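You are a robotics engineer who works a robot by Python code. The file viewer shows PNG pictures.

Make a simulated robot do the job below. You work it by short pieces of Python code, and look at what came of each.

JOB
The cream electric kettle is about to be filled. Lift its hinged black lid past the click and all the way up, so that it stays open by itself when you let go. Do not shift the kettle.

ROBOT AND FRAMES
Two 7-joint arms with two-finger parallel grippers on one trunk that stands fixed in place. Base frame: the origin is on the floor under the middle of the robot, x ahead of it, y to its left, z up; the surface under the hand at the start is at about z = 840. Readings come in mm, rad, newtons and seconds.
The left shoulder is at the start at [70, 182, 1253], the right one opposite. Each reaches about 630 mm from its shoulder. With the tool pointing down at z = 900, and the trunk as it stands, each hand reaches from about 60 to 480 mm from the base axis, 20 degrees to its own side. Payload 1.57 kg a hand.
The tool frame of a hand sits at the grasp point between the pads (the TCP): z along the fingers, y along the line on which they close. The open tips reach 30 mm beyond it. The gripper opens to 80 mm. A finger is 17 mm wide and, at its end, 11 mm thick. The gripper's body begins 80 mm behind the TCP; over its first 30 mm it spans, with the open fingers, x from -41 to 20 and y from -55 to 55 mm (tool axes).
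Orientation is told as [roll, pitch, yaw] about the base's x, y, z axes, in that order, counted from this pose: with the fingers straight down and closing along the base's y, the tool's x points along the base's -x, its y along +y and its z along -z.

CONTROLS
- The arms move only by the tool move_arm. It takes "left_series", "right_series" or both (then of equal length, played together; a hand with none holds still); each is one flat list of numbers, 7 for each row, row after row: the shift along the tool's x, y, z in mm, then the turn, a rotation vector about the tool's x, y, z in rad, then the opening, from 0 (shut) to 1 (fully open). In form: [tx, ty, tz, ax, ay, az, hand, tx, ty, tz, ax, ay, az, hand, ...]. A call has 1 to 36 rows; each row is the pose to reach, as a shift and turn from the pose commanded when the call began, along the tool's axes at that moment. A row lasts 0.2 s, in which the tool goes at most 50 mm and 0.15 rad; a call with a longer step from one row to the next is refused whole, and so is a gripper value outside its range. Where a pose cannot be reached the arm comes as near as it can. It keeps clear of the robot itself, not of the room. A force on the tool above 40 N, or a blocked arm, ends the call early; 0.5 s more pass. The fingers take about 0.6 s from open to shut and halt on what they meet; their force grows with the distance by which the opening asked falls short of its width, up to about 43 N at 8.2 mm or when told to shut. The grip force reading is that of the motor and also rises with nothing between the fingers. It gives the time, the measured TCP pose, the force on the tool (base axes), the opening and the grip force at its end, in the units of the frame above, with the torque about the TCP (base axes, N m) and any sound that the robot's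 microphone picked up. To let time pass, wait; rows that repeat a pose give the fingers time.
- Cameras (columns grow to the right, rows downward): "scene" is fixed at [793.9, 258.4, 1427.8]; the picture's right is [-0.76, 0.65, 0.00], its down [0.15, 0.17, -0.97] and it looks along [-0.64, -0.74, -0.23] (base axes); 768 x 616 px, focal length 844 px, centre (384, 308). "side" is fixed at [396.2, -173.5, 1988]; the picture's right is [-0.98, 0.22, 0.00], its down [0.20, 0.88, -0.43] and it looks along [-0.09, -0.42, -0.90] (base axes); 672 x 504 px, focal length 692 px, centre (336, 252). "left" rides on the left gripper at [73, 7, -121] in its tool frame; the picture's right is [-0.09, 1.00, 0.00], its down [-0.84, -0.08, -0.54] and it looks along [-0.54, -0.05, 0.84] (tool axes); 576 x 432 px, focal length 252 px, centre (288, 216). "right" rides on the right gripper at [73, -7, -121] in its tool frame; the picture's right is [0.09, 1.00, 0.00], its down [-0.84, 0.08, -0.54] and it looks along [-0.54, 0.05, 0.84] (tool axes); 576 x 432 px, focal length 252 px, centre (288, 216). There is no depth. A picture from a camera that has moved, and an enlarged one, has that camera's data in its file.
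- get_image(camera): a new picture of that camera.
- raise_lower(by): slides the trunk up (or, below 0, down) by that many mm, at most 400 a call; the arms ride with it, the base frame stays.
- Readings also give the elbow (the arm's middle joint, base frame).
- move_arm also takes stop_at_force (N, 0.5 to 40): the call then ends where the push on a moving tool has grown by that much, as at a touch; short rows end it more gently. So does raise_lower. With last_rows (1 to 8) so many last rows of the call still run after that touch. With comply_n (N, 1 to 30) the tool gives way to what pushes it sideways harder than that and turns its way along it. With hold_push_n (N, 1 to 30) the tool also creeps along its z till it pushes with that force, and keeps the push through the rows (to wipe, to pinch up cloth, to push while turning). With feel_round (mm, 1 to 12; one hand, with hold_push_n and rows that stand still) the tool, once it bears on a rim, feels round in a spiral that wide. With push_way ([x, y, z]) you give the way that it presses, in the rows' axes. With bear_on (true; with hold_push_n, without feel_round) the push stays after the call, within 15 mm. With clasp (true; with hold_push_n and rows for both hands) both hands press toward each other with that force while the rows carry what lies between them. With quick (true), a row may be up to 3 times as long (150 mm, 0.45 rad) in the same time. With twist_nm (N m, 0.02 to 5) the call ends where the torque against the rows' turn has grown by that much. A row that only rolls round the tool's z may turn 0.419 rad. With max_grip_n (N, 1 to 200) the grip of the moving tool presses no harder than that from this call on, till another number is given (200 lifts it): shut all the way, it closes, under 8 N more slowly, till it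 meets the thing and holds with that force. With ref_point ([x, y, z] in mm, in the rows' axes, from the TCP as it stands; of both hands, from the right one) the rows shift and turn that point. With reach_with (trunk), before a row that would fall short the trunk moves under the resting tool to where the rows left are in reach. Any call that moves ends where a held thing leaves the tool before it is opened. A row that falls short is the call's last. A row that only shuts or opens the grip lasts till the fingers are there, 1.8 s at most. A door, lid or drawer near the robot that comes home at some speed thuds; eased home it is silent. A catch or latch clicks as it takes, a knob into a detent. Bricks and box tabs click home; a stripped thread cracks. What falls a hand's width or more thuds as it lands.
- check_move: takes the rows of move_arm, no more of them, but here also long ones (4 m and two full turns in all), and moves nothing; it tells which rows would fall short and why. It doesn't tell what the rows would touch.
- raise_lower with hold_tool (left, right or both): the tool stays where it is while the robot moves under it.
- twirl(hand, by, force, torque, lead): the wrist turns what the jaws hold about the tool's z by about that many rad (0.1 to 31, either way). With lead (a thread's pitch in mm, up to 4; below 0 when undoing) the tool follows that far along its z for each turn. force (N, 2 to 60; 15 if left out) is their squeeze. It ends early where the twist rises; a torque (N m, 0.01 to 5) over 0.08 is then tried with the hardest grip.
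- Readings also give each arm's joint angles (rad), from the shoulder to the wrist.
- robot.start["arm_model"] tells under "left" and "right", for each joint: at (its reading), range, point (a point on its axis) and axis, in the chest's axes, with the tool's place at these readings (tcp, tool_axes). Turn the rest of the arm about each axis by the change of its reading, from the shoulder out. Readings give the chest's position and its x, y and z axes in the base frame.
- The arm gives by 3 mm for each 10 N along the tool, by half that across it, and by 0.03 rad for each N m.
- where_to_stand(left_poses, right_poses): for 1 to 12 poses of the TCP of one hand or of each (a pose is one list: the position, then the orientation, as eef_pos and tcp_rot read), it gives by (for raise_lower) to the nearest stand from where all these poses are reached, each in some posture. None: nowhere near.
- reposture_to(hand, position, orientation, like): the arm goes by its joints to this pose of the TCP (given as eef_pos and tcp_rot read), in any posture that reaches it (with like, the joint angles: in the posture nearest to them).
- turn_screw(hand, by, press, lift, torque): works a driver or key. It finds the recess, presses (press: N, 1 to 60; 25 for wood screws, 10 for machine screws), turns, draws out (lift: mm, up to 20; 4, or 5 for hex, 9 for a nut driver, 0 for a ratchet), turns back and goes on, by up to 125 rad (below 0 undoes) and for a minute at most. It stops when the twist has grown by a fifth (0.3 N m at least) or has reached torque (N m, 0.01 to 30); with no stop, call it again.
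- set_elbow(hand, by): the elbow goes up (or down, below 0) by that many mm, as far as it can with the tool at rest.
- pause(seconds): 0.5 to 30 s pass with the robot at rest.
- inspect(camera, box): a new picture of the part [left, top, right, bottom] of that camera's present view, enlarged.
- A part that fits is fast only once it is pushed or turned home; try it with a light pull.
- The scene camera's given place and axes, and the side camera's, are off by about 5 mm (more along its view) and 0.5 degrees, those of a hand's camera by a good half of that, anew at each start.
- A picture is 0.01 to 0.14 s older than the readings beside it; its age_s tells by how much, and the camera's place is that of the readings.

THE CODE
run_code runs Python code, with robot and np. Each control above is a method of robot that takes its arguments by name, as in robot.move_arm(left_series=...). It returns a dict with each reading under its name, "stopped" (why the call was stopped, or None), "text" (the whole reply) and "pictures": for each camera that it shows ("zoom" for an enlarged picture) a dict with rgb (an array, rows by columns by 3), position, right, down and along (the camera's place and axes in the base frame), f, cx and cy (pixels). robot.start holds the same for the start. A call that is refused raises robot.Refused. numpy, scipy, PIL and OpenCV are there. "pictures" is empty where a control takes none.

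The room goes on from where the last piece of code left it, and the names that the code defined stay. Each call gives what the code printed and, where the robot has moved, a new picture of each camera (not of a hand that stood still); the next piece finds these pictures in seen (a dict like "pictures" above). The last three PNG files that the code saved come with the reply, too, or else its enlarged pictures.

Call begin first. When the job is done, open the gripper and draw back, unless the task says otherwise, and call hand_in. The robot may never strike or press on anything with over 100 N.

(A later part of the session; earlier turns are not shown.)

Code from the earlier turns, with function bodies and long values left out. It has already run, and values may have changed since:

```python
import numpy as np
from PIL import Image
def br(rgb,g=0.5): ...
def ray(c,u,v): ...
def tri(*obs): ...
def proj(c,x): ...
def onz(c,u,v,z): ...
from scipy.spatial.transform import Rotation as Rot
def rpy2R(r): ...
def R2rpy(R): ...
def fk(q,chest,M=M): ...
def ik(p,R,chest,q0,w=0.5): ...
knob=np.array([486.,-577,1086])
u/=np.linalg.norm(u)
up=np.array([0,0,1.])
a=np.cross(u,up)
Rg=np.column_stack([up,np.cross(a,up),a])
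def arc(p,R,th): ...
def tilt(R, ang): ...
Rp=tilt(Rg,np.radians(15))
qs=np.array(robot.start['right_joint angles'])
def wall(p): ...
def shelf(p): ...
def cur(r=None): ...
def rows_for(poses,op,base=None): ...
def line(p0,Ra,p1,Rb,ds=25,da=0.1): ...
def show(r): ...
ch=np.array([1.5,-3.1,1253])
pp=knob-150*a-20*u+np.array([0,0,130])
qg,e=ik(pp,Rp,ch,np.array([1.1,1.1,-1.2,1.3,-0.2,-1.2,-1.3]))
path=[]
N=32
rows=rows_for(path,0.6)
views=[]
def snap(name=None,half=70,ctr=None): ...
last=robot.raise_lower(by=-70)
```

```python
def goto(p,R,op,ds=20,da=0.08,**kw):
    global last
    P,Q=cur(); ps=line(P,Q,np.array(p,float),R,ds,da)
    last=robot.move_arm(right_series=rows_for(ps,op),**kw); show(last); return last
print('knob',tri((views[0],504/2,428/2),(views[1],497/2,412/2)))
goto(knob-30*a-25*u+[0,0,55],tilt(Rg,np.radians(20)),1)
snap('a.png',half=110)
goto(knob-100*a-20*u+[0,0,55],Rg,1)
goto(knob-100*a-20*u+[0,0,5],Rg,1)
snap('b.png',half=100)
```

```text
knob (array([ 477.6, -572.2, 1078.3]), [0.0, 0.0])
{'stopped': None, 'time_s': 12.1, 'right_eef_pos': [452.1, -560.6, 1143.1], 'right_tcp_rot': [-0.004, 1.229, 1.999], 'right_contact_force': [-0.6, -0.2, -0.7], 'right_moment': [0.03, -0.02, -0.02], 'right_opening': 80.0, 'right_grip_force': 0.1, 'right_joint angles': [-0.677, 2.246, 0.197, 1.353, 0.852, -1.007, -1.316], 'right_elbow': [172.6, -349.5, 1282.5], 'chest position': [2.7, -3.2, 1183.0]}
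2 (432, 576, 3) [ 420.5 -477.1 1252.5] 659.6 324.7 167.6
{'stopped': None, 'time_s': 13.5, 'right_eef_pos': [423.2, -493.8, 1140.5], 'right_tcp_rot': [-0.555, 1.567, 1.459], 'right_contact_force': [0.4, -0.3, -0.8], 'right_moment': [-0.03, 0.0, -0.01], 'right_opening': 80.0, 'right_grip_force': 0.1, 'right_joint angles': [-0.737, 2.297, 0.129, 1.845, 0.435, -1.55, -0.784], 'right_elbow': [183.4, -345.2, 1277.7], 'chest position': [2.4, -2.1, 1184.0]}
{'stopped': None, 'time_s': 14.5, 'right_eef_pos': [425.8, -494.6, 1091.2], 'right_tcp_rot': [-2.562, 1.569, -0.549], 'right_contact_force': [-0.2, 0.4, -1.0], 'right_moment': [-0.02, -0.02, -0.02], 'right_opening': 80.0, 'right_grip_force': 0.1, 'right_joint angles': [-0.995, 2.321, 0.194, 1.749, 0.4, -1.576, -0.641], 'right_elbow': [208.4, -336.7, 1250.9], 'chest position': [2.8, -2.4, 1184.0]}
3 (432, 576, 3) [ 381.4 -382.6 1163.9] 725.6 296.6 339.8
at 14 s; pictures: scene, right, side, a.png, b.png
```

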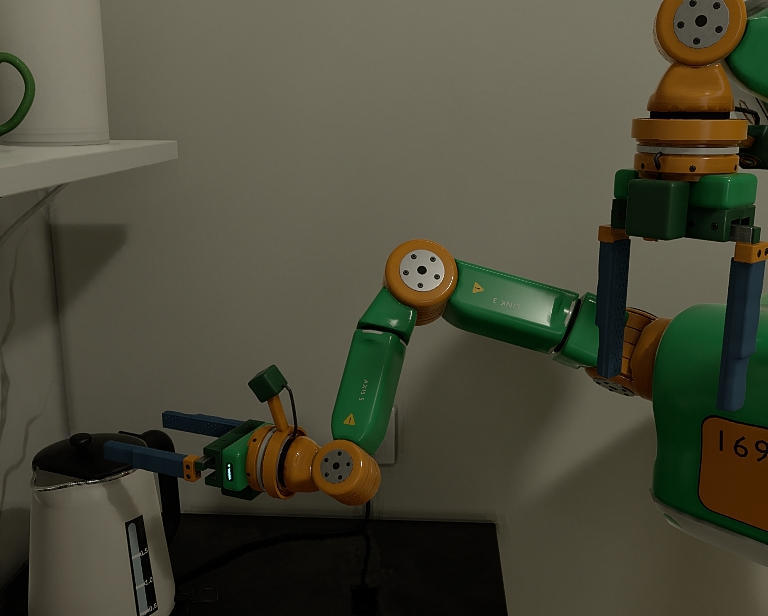

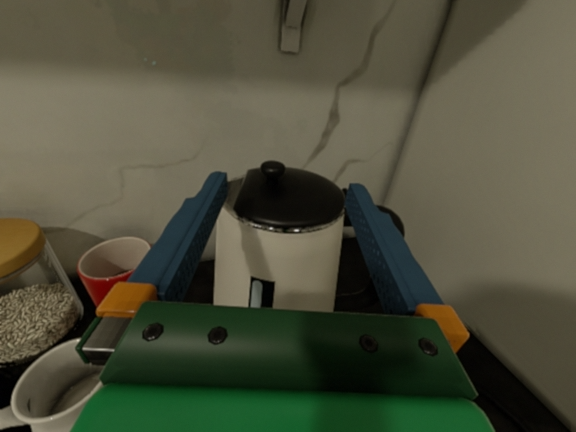

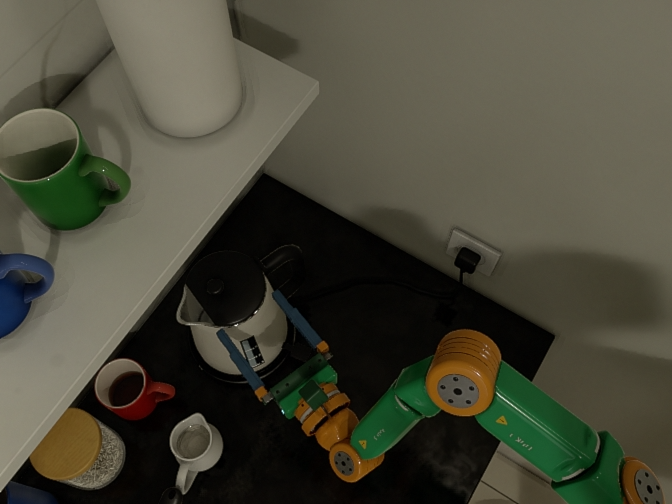

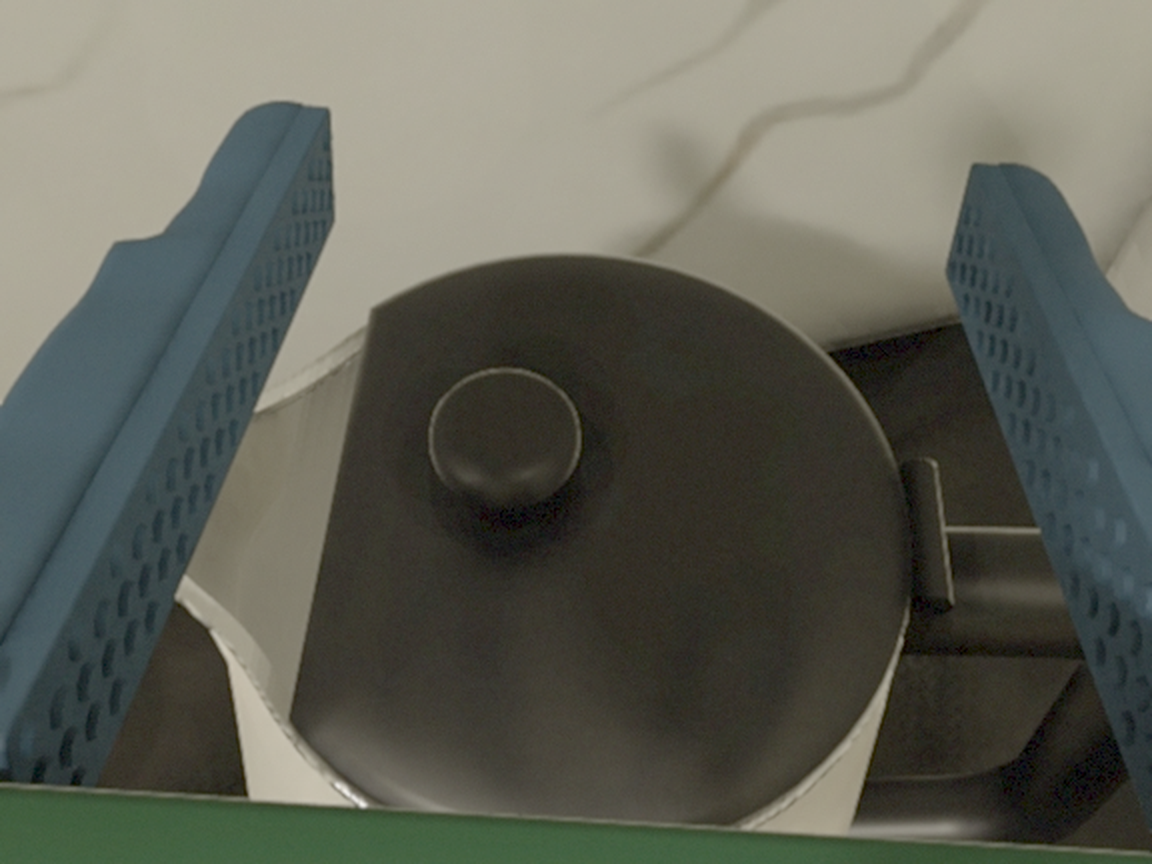

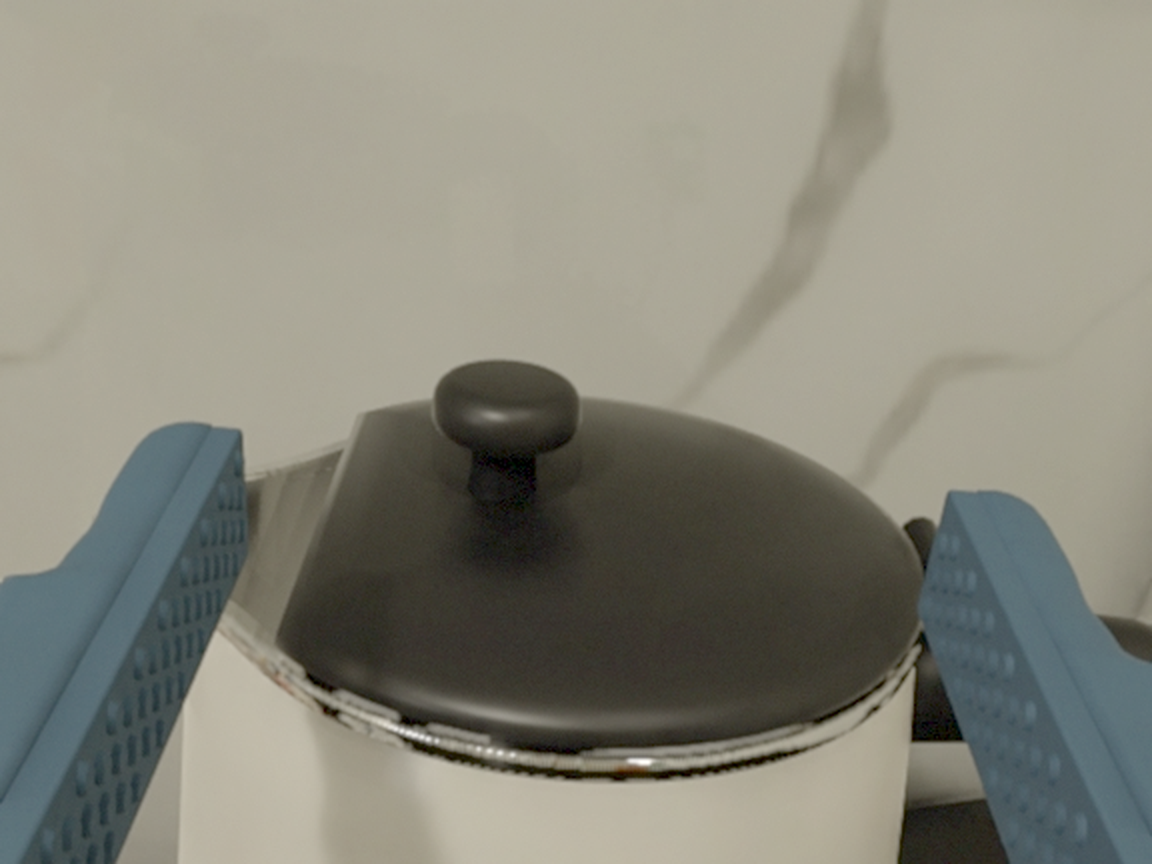

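```python
V=views
def T(*o): return tri(*[(V[i],x/2,y/2) for i,x,y in o])
K=T((0,504,428),(1,497,412),(2,505,438),(3,506,408));print('knob',K)
H1=T((0,916,501),(1,973,524),(2,919,468),(3,921,531));print('hinge far',H1)
H2=T((0,927,617),(1,991,646),(2,935,603));print('hinge near',H2)
L1=T((0,358,346),(1,328,357),(2,372,311),(3,360,416));print('lid far',L1)
L2=T((0,296,692),(1,252,710),(2,290,722),(3,276,642));print('lid near',L2)
print('stem base',T((0,506,500),(1,493,500),(3,502,490)))
for d in (L1[0]-L2[0],H1[0]-H2[0]): print(d,np.degrees(np.arctan2(d[1],d[0])))
d=K[0]-(H1[0]+H2[0])/2;print(d,np.degrees(np.arctan2(d[1],d[0]))-90, np.linalg.norm(d))
print('knob dia',[round(w/2/V[i]['f']*((K[0]-V[i]['position'])@V[i]['along']),1) for i,w in enumerate([146,172,152,147])])
P,Q=cur()
for y in (-40,40):
    for x in (6,8.5,-6,-8.5): print(x,y,2*proj(V[3],P+Q@[x,y,30]))
print(Q.T@(V[3]['position']-P))
```

```text
knob (array([ 478.8, -575.2, 1075.4]), [0.3, 0.6, 0.4, 0.2])
hinge far (array([ 417.6, -618. , 1053.8]), [0.9, 0.5, 0.4, 0.1])
hinge near (array([ 406.2, -595.9, 1051. ]), [0.7, 0.5, 0.2])
lid far (array([ 521.2, -598.4, 1055.1]), [0.8, 0.5, 0.5, 0.4])
lid near (array([ 488.5, -526.7, 1052.8]), [1.1, 0.4, 0.8, 0.6])
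stem base (array([ 476.2, -570.7, 1063.8]), [0.7, 0.8, 0.3])
[ 32.7 -71.7   2.3] -65.48383885640679
[ 11.4 -22.1   2.8] -62.71363719004997
[66.9  31.75 23.  ] -64.61150133302775 77.54142441301943
knob dia [np.float64(24.2), np.float64(24.1), np.float64(24.1), np.float64(23.2)]
6 -40 [247.6 427.2]
8.5 -40 [246.8 406. ]
-6 -40 [251.4 524.2]
-8.5 -40 [252.2 543.6]
6 40 [958.2 488.6]
8.5 40 [963.2 468.4]
-6 40 [934.8 581. ]
-8.5 40 [930.2 599.2]
[  72.87290613   -7.87081463 -120.11760832]
at 14 s; pictures: none, as the robot has not moved
```

```python
knob=K[0].copy();hinge=(H1[0]+H2[0])/2
t=np.radians(25.1);u=np.array([np.cos(t),np.sin(t),0]);a=np.cross(u,up)
Rg=np.column_stack([up,np.cross(a,up),a])
refA=robot.inspect(camera='scene', box=[0,390,280,615])['pictures']['zoom']
goto(knob-70*a+[0,0,6],Rg,0.62,ds=10)
goto(knob-12*a+[0,0,3],Rg,0.62,ds=6,stop_at_force=3)
P,Q=cur();print('knob in tool',Q.T@(knob-P))
snap('a.png',half=70,ctr=knob)
z=robot.inspect(camera='scene', box=[20,400,180,528])['pictures']['zoom'];Image.fromarray(br(z['rgb'])).save('b.png')
z=robot.inspect(camera='side', box=[165,240,305,345])['pictures']['zoom'];Image.fromarray(br(z['rgb'])).save('c.png')
```

```text
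{'stopped': None, 'time_s': 15.7, 'right_eef_pos': [451.0, -510.6, 1080.4], 'right_tcp_rot': [0.121, 1.569, 2.13], 'right_contact_force': [-0.6, 0.2, 0.5], 'right_moment': [0.02, -0.02, 0.01], 'right_opening': 50.0, 'right_grip_force': 0.0, 'right_joint angles': [-1.122, 2.361, 0.246, 1.529, 0.422, -1.447, -0.654], 'right_elbow': [220.4, -332.3, 1233.0], 'chest position': [3.7, -2.5, 1183.7]}
{'stopped': None, 'time_s': 17.6, 'right_eef_pos': [461.2, -542.8, 1081.1], 'right_tcp_rot': [-0.351, 1.569, 1.66], 'right_contact_force': [-0.2, 0.0, -0.1], 'right_moment': [0.01, -0.03, -0.02], 'right_opening': 50.0, 'right_grip_force': 0.1, 'right_joint angles': [-1.152, 2.555, -0.059, 1.337, 0.609, -1.171, -0.468], 'right_elbow': [244.5, -304.7, 1235.8], 'chest position': [3.6, -2.5, 1183.2]}
>> right hand out of reach, approached as far as the arm can: row 7 (row 7: joint 1, 2 at its end (1 is at the shoulder); short by 7.0 mm and 0.0 rad)
knob in tool [-5.63920479 -2.11219146 36.82048366]
4 (432, 576, 3) [ 415.7 -432.  1156.2] 1036.5 308.6 316.8
at 18 s; pictures: scene, right, side, a.png, b.png, c.png
```

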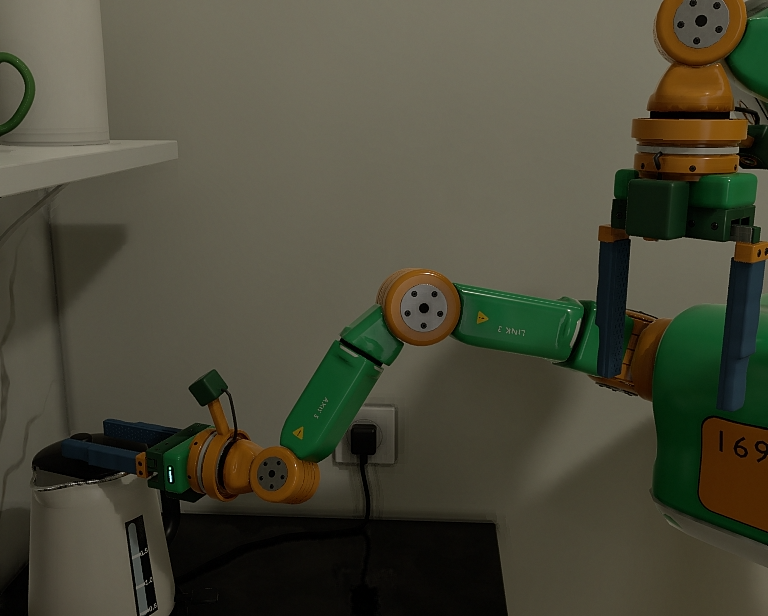

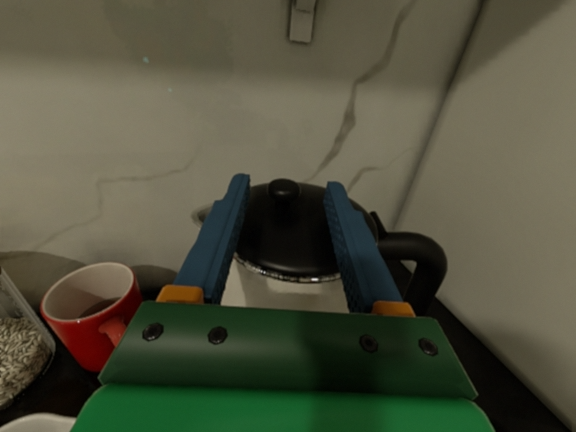

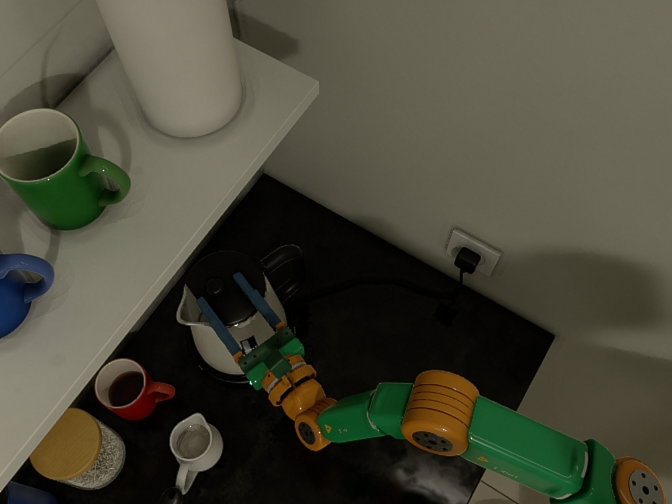

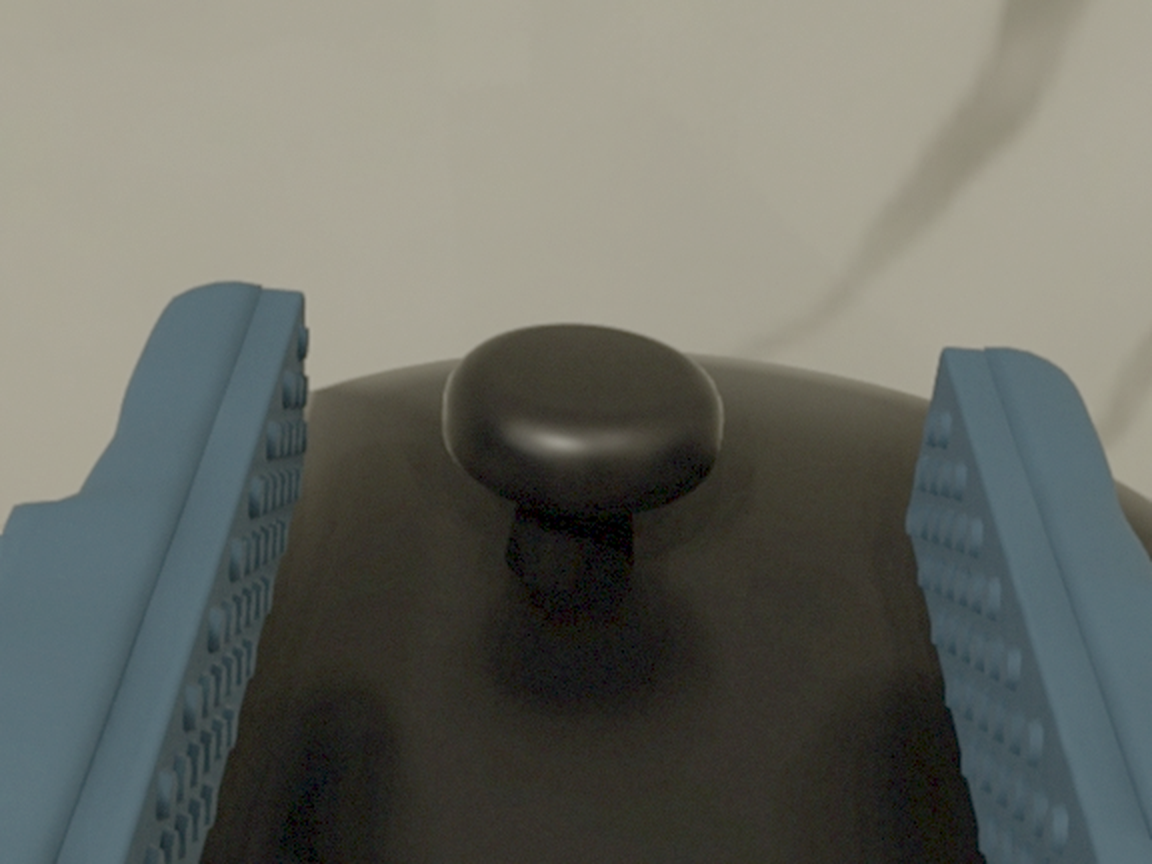

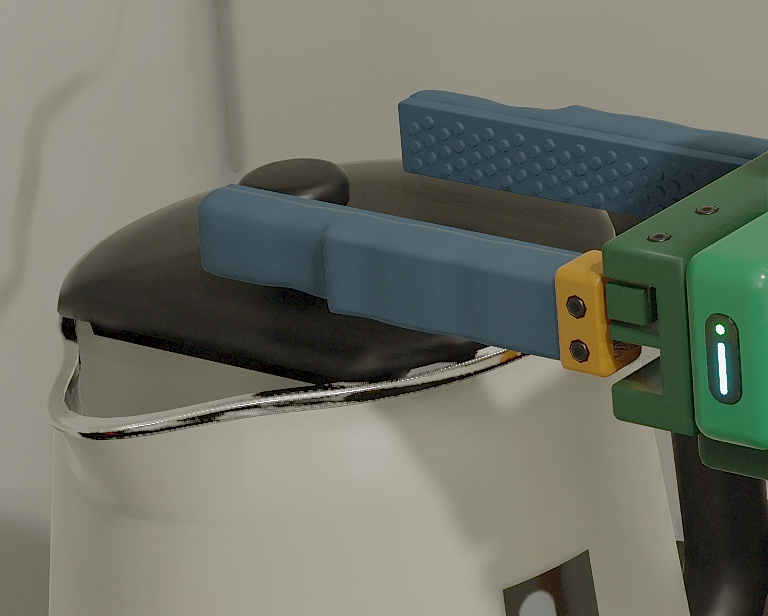

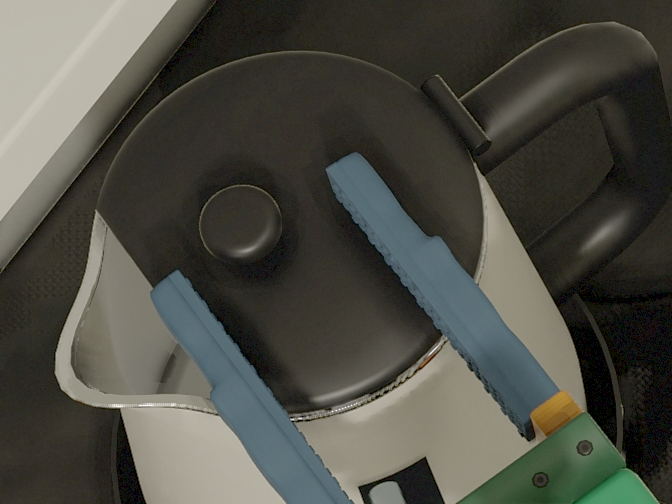

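```python
goto(knob-85*a+[0,0,25],Rg,0.62,ds=10)
last=robot.raise_lower(by=-100,hold_tool='right');show(last)
def arc(p,R,th):
    Q=Rot.from_rotvec(a*th).as_matrix();return hinge+Q@(p-hinge),Q@R
pg=knob-12*a+[0,0,1]
ps=line(*cur(),pg,Rg,ds=15)+[arc(pg,Rg,t) for t in np.radians(np.arange(5,126,5))]
r=robot.check_move(right_series=rows_for(ps,0.62));print(r['text'])
q=np.array(last['right_joint angles']);ch=np.array(last['chest position'])
for i,(p,R) in enumerate(ps):
    q,e=ik(p,R,ch,q)
    if i%3==0: print(i,q.round(2),round(e,2),fk(q,ch)[2][3].round())
```

```text
{'stopped': None, 'time_s': 19.1, 'right_eef_pos': [442.7, -498.1, 1101.4], 'right_tcp_rot': [0.645, 1.565, 2.651], 'right_contact_force': [0.1, 0.1, -0.2], 'right_moment': [0.01, -0.02, -0.02], 'right_opening': 50.0, 'right_grip_force': 0.0, 'right_joint angles': [-0.97, 2.475, 0.082, 1.656, 0.546, -1.443, -0.586], 'right_elbow': [224.7, -315.6, 1261.1], 'chest position': [2.7, -1.1, 1182.8]}
{'stopped': None, 'time_s': 21.1, 'right_eef_pos': [442.2, -497.5, 1100.5], 'right_tcp_rot': [0.676, 1.563, 2.684], 'right_contact_force': [-0.9, 1.4, 0.4], 'right_moment': [0.0, 0.01, -0.02], 'right_opening': 50.0, 'right_grip_force': 0.1, 'right_joint angles': [-0.579, 2.482, 0.028, 1.723, 0.646, -1.346, -0.876], 'right_elbow': [182.1, -314.5, 1218.1], 'chest position': [3.9, -2.9, 1083.8]}
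every row is in reach
0 [-0.62  2.46  0.02  1.66  0.62 -1.3  -0.87] 0.0 [ 190. -319. 1210.]
3 [-0.76  2.43  0.04  1.43  0.58 -1.16 -0.88] 0.0 [ 202. -324. 1189.]
6 [-0.84  2.39  0.07  1.27  0.57 -1.06 -0.83] 0.0 [ 208. -329. 1175.]
9 [-0.75  2.32  0.11  1.31  0.52 -1.08 -0.66] 0.0 [ 191. -340. 1180.]
12 [-0.64  2.22  0.14  1.37  0.46 -1.1  -0.51] 0.0 [ 171. -353. 1180.]
15 [-0.52  2.11  0.17  1.43  0.39 -1.12 -0.36] 0.0 [ 149. -367. 1174.]
18 [-0.38  1.98  0.17  1.5   0.31 -1.14 -0.22] 0.0 [ 127. -381. 1160.]
21 [-0.21  1.81  0.17  1.56  0.21 -1.16 -0.12] 0.0 [ 106. -393. 1134.]
24 [-0.03  1.51  0.28  1.61  0.05 -1.17 -0.18] 0.0 [  94. -400. 1076.]
27 [-0.04  1.29  0.47  1.65 -0.05 -1.13 -0.14] 0.0 [  91. -395. 1033.]
30 [-0.03  1.13  0.58  1.68 -0.11 -1.08 -0.02] 0.0 [  89. -385. 1003.]
at 21 s; pictures: scene, right, left, side
```

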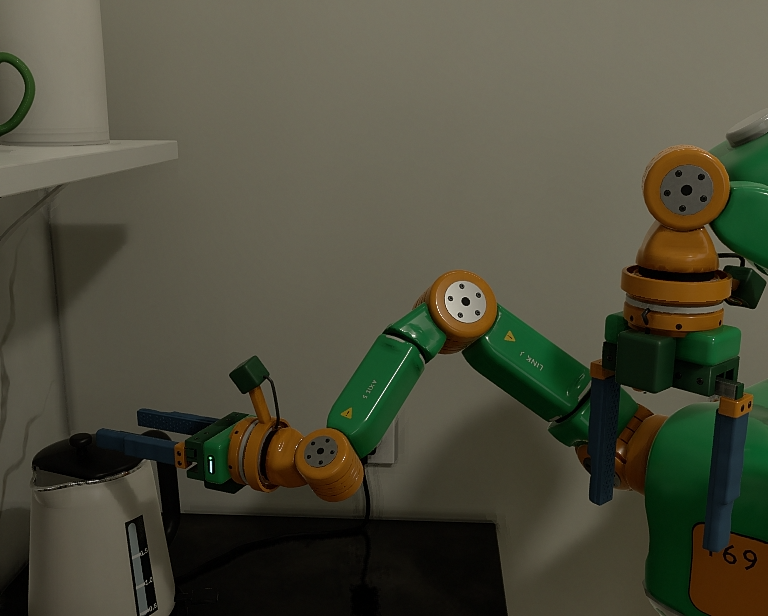

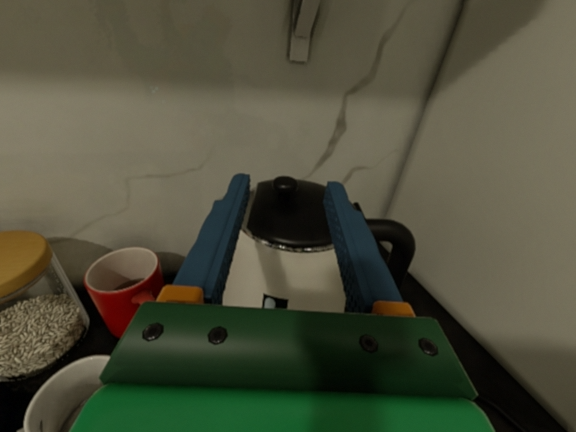

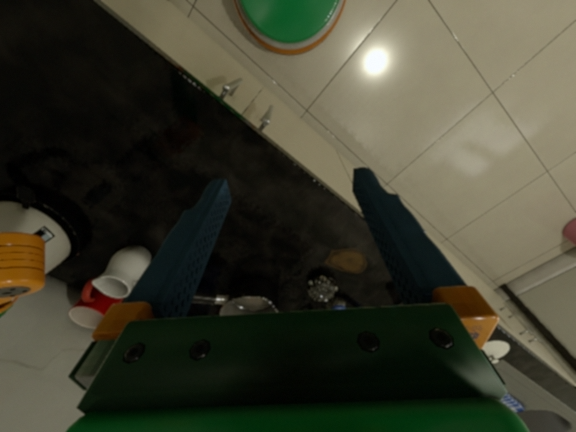

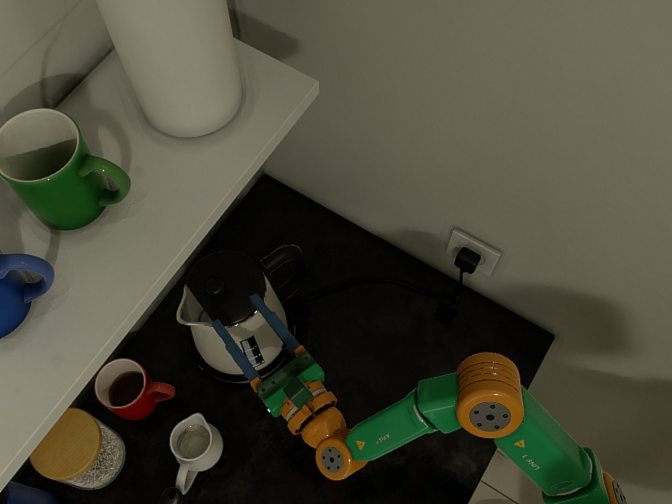

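```python
goto(knob-50*a+[0,0,5],Rg,0.62,ds=8)
goto(knob-12*a+[0,0,2],Rg,0.62,ds=5,stop_at_force=3)
P,Q=cur();print('knob in tool',Q.T@(knob-P), Rot.from_matrix(Rg.T@Q).as_rotvec())
def looks():
    P,Q=cur()
    snap('a.png',half=90,ctr=P+12*Q[:,2])
    z=robot.inspect(camera='scene', box=[0,340,280,565])['pictures']['zoom'];Image.fromarray(br(z['rgb'])).save('b.png')
    z=robot.inspect(camera='side', box=[150,220,350,400])['pictures']['zoom'];Image.fromarray(br(z['rgb'])).save('c.png')
looks()
print(2*proj(views[-1],knob))
```

```text
{'stopped': None, 'time_s': 22.8, 'right_eef_pos': [457.5, -531.0, 1080.0], 'right_tcp_rot': [1.885, 1.567, -2.397], 'right_contact_force': [0.0, -0.5, 0.2], 'right_moment': [0.03, 0.04, -0.01], 'right_opening': 50.0, 'right_grip_force': 0.1, 'right_joint angles': [-0.749, 2.307, 0.202, 1.515, 0.485, -1.3, -0.99], 'right_elbow': [187.8, -339.8, 1176.7], 'chest position': [2.5, -2.2, 1081.7]}
{'stopped': None, 'time_s': 24.7, 'right_eef_pos': [474.9, -564.5, 1077.5], 'right_tcp_rot': [2.025, 1.568, -2.247], 'right_contact_force': [-0.3, -0.2, -0.9], 'right_moment': [-0.03, 0.02, 0.0], 'right_opening': 50.0, 'right_grip_force': 0.0, 'right_joint angles': [-0.88, 2.314, 0.232, 1.257, 0.489, -1.112, -1.007], 'right_elbow': [201.4, -338.3, 1163.6], 'chest position': [2.7, -2.6, 1081.7]}
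knob in tool [-2.11650337  1.02813489 11.33901901] [ 0.00231134  0.00122978 -0.00251139]
5 (432, 576, 3) [ 430.  -452.3 1151.1] 806.2 288.0 268.8
[587. 461.]
at 25 s; pictures: scene, right, side, a.png, b.png, c.png
```

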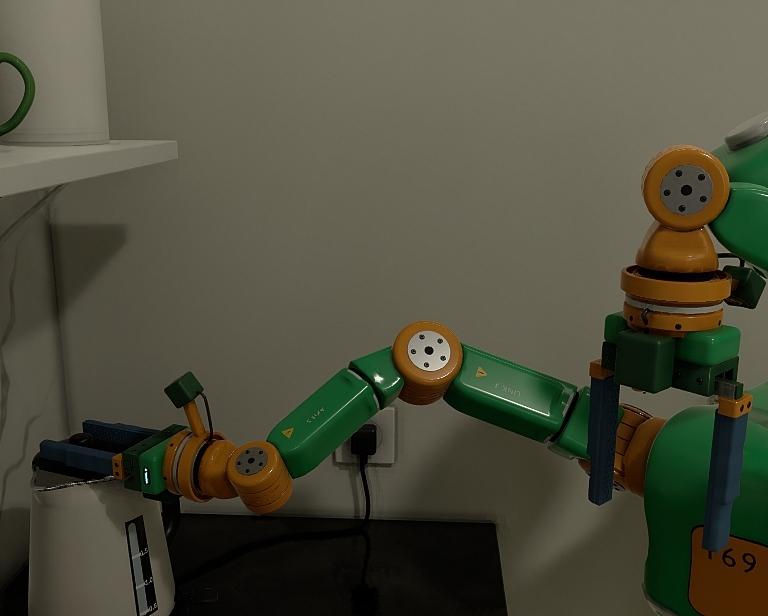

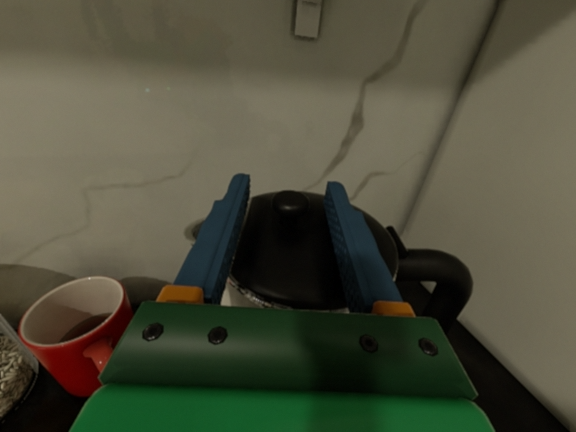

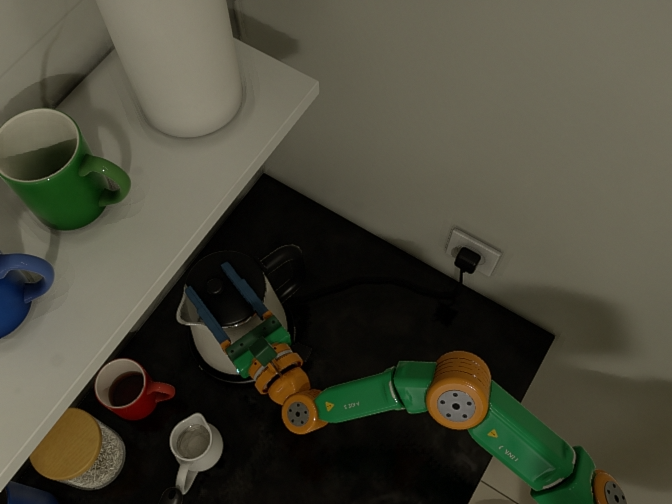

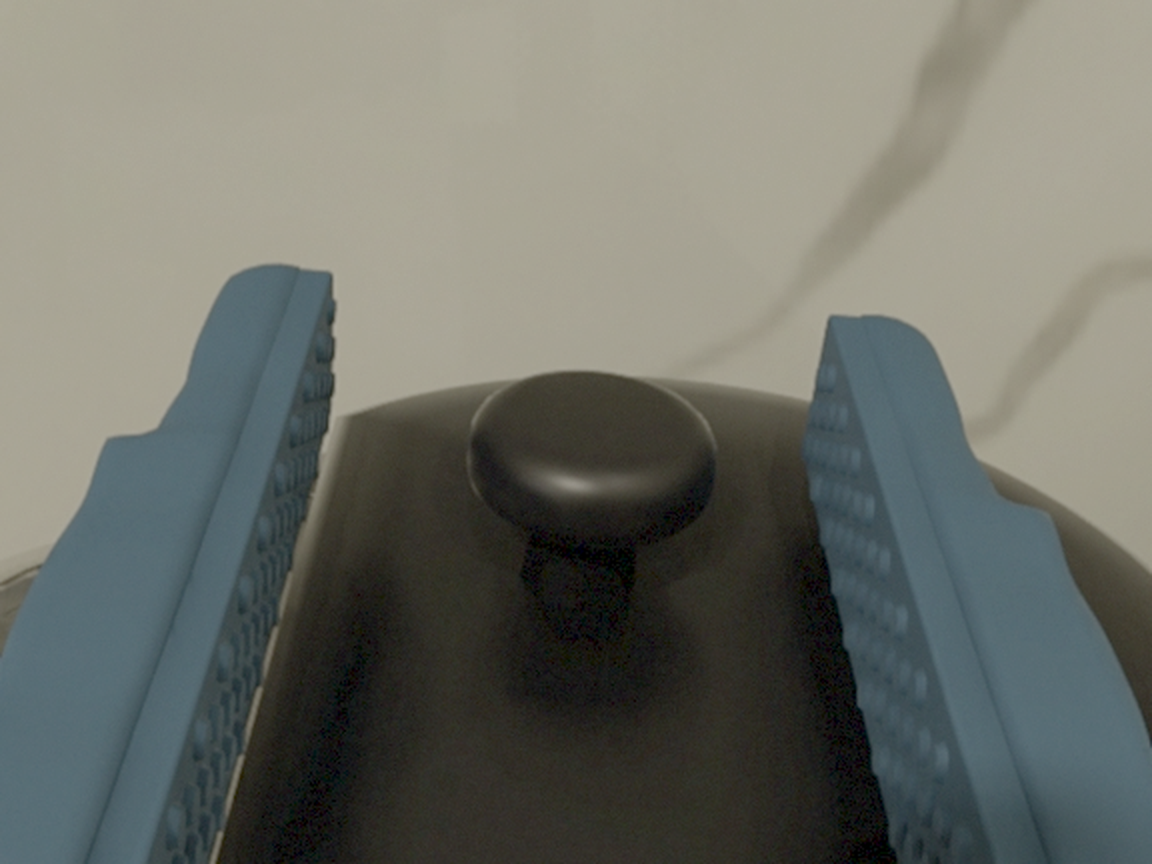

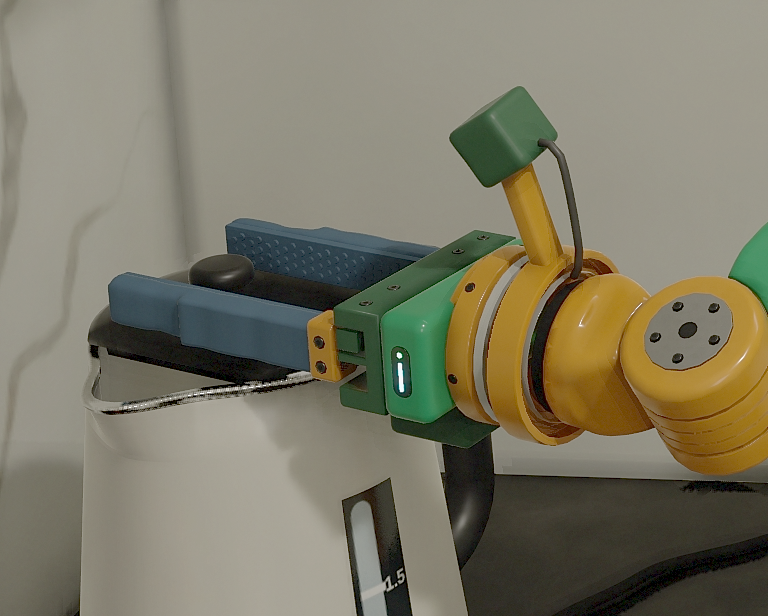

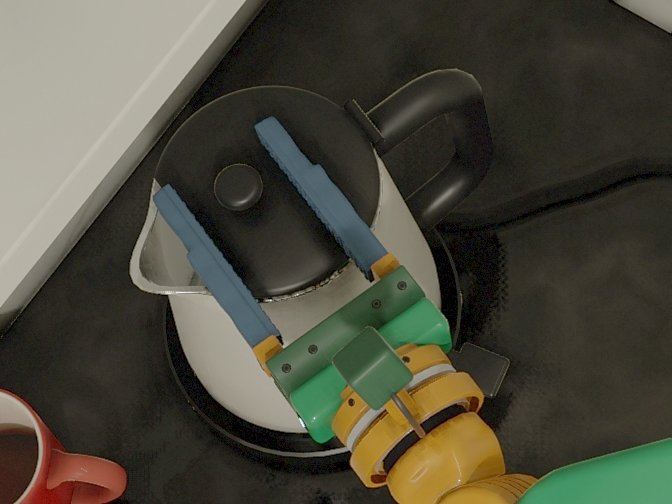

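```python
last=robot.move_arm(right_series=[-0.3,1.1,0,0,0,0,0.5, -0.6,2.2,0,0,0,0,0.4]+[-0.6,2.2,0,0,0,0,0.4]*3);show(last)
P,Q=cur();print('knob in tool',Q.T@(knob-P), Rot.from_matrix(Rg.T@Q).as_rotvec())
snap('a.png',half=60,ctr=P+14*Q[:,2])
zs=robot.inspect(camera='scene', box=[20,390,150,494])['pictures']['zoom'];Image.fromarray(br(zs['rgb'])).save('b.png')
zd=robot.inspect(camera='side', box=[160,245,280,335])['pictures']['zoom'];Image.fromarray(br(zd['rgb'])).save('c.png')
for n,c,s in (('hand',views[-1],2),('scene',zs,1),('side',zd,1)):
    print(n,'knob',s*proj(c,knob),[ (s*proj(c,P+Q@[x,y,30])).tolist() for y in (-16,16) for x in (7,-7)])
```

```text
{'stopped': None, 'time_s': 25.8, 'right_eef_pos': [473.0, -563.8, 1076.5], 'right_tcp_rot': [-1.003, 1.564, 1.008], 'right_contact_force': [-0.1, -0.4, 0.5], 'right_moment': [0.03, -0.02, -0.01], 'right_opening': 31.9, 'right_grip_force': 0.0, 'right_joint angles': [-0.867, 2.306, 0.229, 1.271, 0.483, -1.114, -1.004], 'right_elbow': [198.3, -342.8, 1160.6], 'chest position': [2.5, -2.4, 1081.7]}
knob in tool [-1.05547852 -0.38307049 12.78863644] [ 0.00212602 -0.00366099  0.00572601]
6 (432, 576, 3) [ 428.2 -452.9 1150.4] 1209.3 288.0 302.4
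hand knob [575.2 464. ] [[353.2, 213.2], [344.6, 398.6], [828.6, 253.6], [799.2, 435.6]]
scene knob [441.9 347.8] [[300.6, 321.3], [307.2, 394.9], [428.9, 260.4], [434.9, 331.9]]
side knob [323.3 242.7] [[229.0, 215.6], [238.5, 237.1], [334.8, 144.8], [342.9, 166.9]]
at 26 s; pictures: scene, right, side, a.png, b.png, c.png
```

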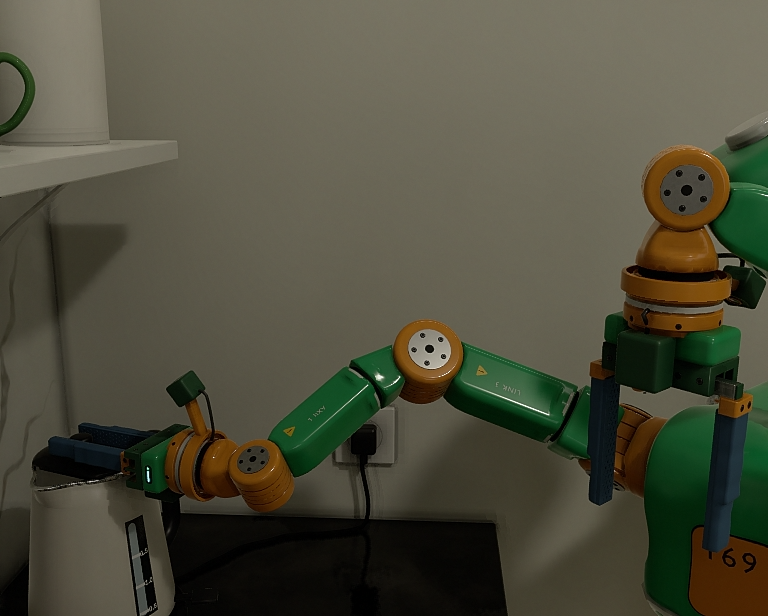

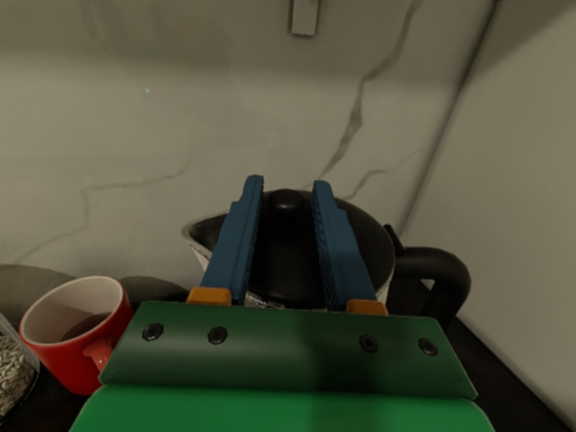

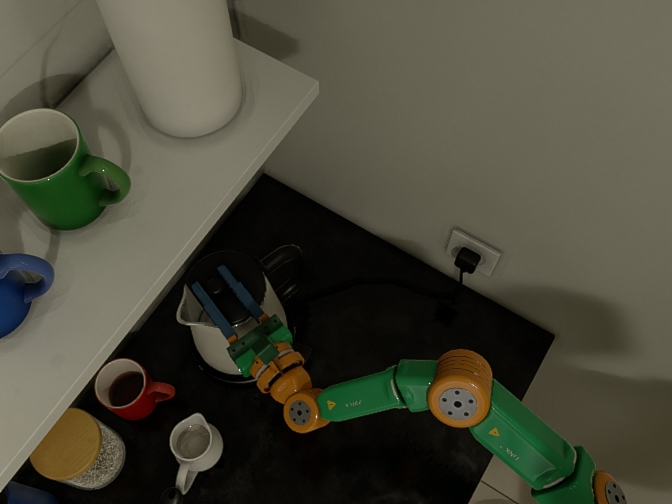

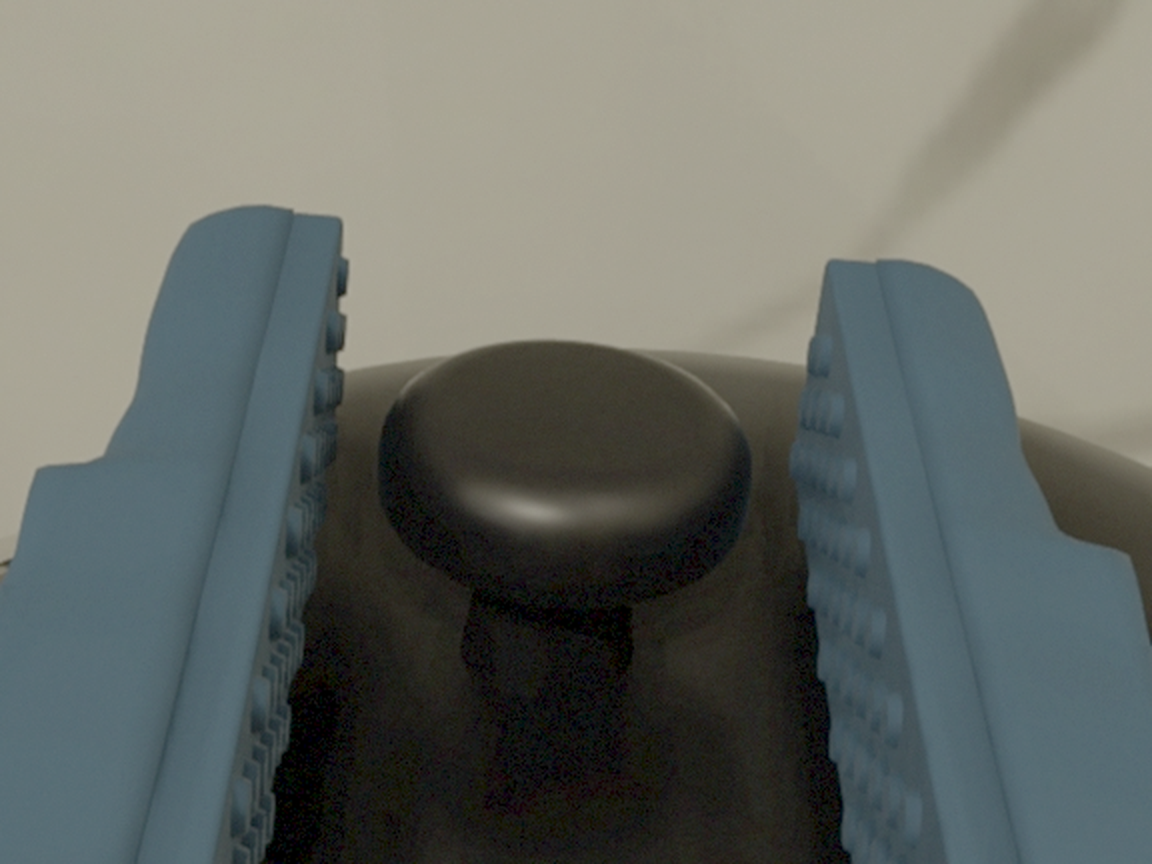

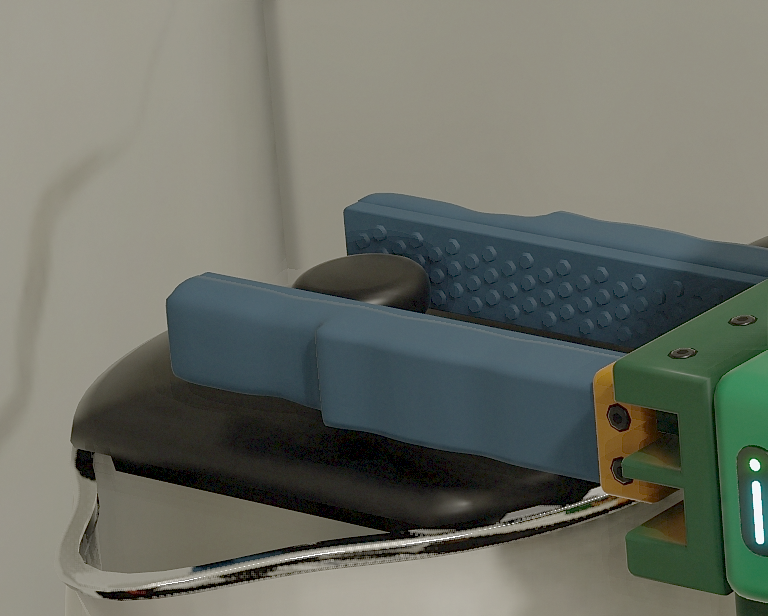

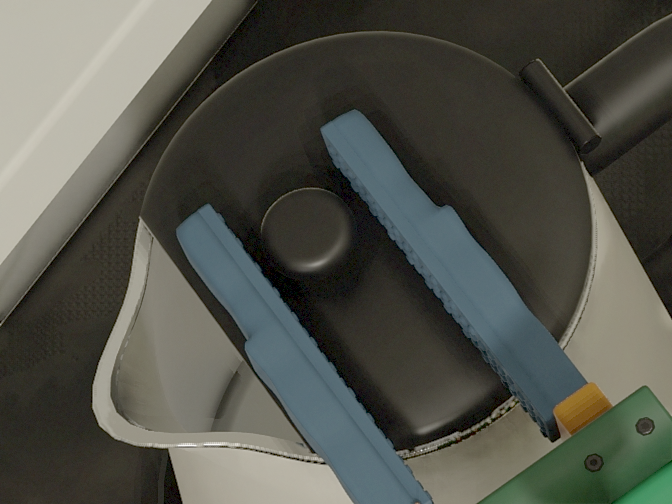

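```python
r=robot.pause(seconds=1.5);F0=np.array(r['right_contact_force']);M0=np.array(r['right_moment']);print(F0,M0)
last=robot.move_arm(right_series=[0,0,0,0,0,0,0]*6,max_grip_n=6);show(last)
r=robot.pause(seconds=1.0);show(r);last=r
P,Q=cur();print('F tool',Q.T@(np.array(r['right_contact_force'])-F0))
```

```text
[ 0.1 -0.7  0.4] [ 0.01 -0.01  0.  ]
{'stopped': None, 'time_s': 29.5, 'right_eef_pos': [473.4, -563.3, 1076.6], 'right_tcp_rot': [-1.958, 1.564, 0.055], 'right_contact_force': [0.8, -1.5, 0.4], 'right_moment': [-0.01, 0.01, 0.03], 'right_opening': 23.5, 'right_grip_force': 6.1, 'right_joint angles': [-0.866, 2.306, 0.227, 1.278, 0.476, -1.121, -0.997], 'right_elbow': [199.5, -341.4, 1161.3], 'chest position': [3.8, -3.7, 1082.6]}
{'stopped': None, 'time_s': 30.5, 'right_eef_pos': [473.4, -563.3, 1076.6], 'right_tcp_rot': [-1.924, 1.565, 0.088], 'right_contact_force': [1.6, -1.2, -0.2], 'right_moment': [0.0, -0.01, 0.01], 'right_opening': 23.5, 'right_grip_force': 4.9, 'right_joint angles': [-0.866, 2.304, 0.227, 1.278, 0.476, -1.121, -0.997], 'right_elbow': [199.5, -341.4, 1161.3], 'chest position': [3.8, -3.7, 1082.6]}
F tool [-0.60839601 -1.13955743  1.09145002]
at 31 s; pictures: scene, right, side
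```

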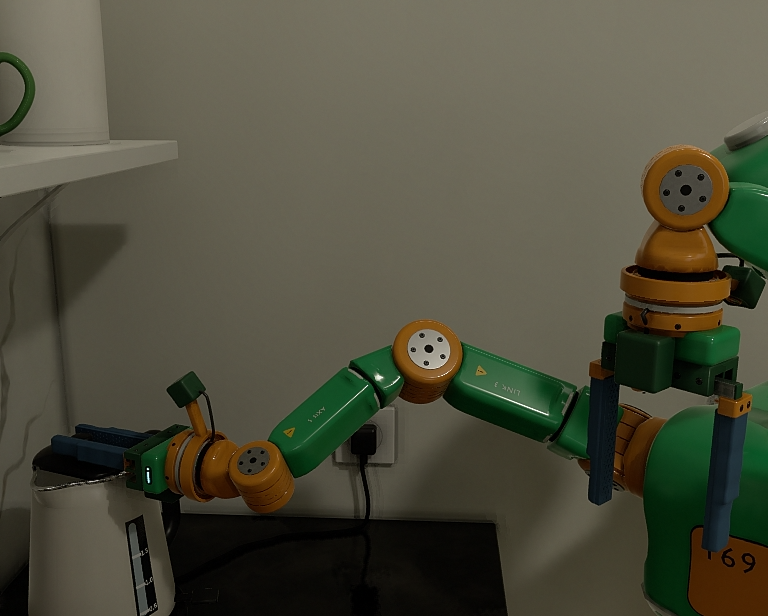

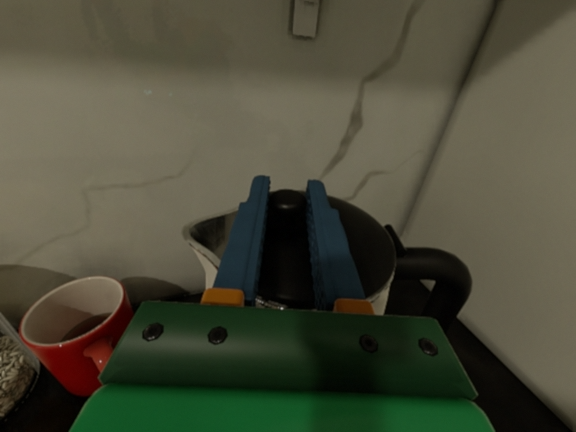

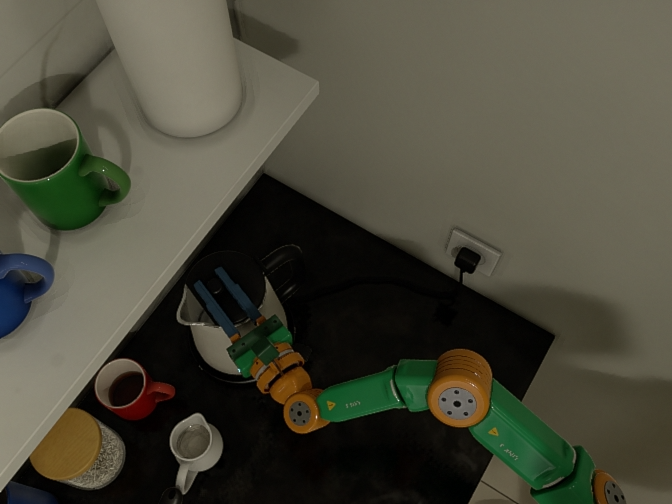

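```python
hp=[-23.5,74.2,13.]
ang=0.
def rd(r,tag=''):
    P,Q=cur(r);F=Q.T@(np.array(r['right_contact_force'])-F0);Mo=Q.T@(np.array(r['right_moment'])-M0)
    th=np.degrees(Rot.from_matrix(Rg.T@Q).as_rotvec())
    extra=[l for l in r['text'].split('\n') if not l.split(':')[0] in r or 'sound' in l.lower()]
    print(tag,'ang',round(ang,1),'meas',th.round(1),'F',F.round(1),'M',Mo.round(2),'hinge',(P+Q@hp).round(1),'op',r['right_opening'],r['right_grip_force'],r['stopped'],extra)
    return F
def step(deg,d=(0,0,0),n=2,hold=3,**kw):
    global last,ang
    rows=[]
    for i in range(1,n+1): rows+=[d[0]*i/n,d[1]*i/n,d[2]*i/n,0,0,np.radians(deg)*i/n,0]
    rows+=rows[-7:]*hold
    last=robot.move_arm(right_series=[float(x) for x in rows],ref_point=hp,**kw);ang+=deg
    return rd(last)
F=step(0,max_grip_n=15)
for i in range(3):
    F=step(0.7)
    if np.linalg.norm(F)>5: break
print(last['text'])
```

```text
ang 0.0 meas [ 0.4 -0.   0.3] F [ 0.1 -1.2 -1.6] M [-0.01  0.    0.05] hinge [ 412.1 -607.  1052.8] op 23.2 13.4 None []
 ang 0.7 meas [0.4 0.  0.9] F [-1.2 -0.1  1.3] M [ 0.02 -0.01  0.04] hinge [ 412.2 -608.  1054. ] op 23.2 12.2 None []
 ang 1.4 meas [0.4 0.2 1.8] F [-1.7 -1.2 -1.6] M [-0.04 -0.05  0.06] hinge [ 412.7 -609.7 1053.6] op 23.2 13.1 None []
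 ang 2.1 meas [ 0.4 -0.1  2.3] F [-1.3 -1.7  0.6] M [0.02 0.01 0.06] hinge [ 412.2 -609.1 1054.7] op 23.2 12.8 None []
time_s: 34.9
left_eef_pos: [278.4, -26.7, 1160.8]
left_tcp_rot: [-0.001, -0.001, 0.003]
left_contact_force: [0.5, -0.4, -0.4]
left_mean force: [-0.21, 0.12, -0.05]
left_moment: [0.05, 0.0, 0.0]
left_opening: 80.0
left_grip_force: 0.0
left_joint angles: [2.676, -0.211, -1.967, 0.71, -0.391, 2.019, -2.161]
left_elbow: [169.9, 116.8, 1264.7]
right_eef_pos: [472.7, -565.9, 1081.2]
right_tcp_rot: [-1.514, 1.53, 0.502]
right_contact_force: [1.9, -0.5, -0.8]
right_mean force: [1.08, 0.04, -0.77]
right_moment: [0.03, -0.07, 0.02]
right_opening: 23.2
right_grip_force: 12.8
right_joint angles: [-0.846, 2.293, 0.232, 1.288, 0.473, -1.119, -0.981]
right_elbow: [196.4, -342.4, 1163.7]
right joints allow a turn about the tool's z of: [4.189, -2.269]
trunk travel left (down, up): [-720.0, 220.0]
chest position: [4.0, -2.9, 1083.4]
chest axes: [[1.0, -0.0001, -0.0033], [0.0001, 1.0, 0.0027], [0.0033, -0.0027, 1.0]]
at 35 s; pictures: scene, right, side
```

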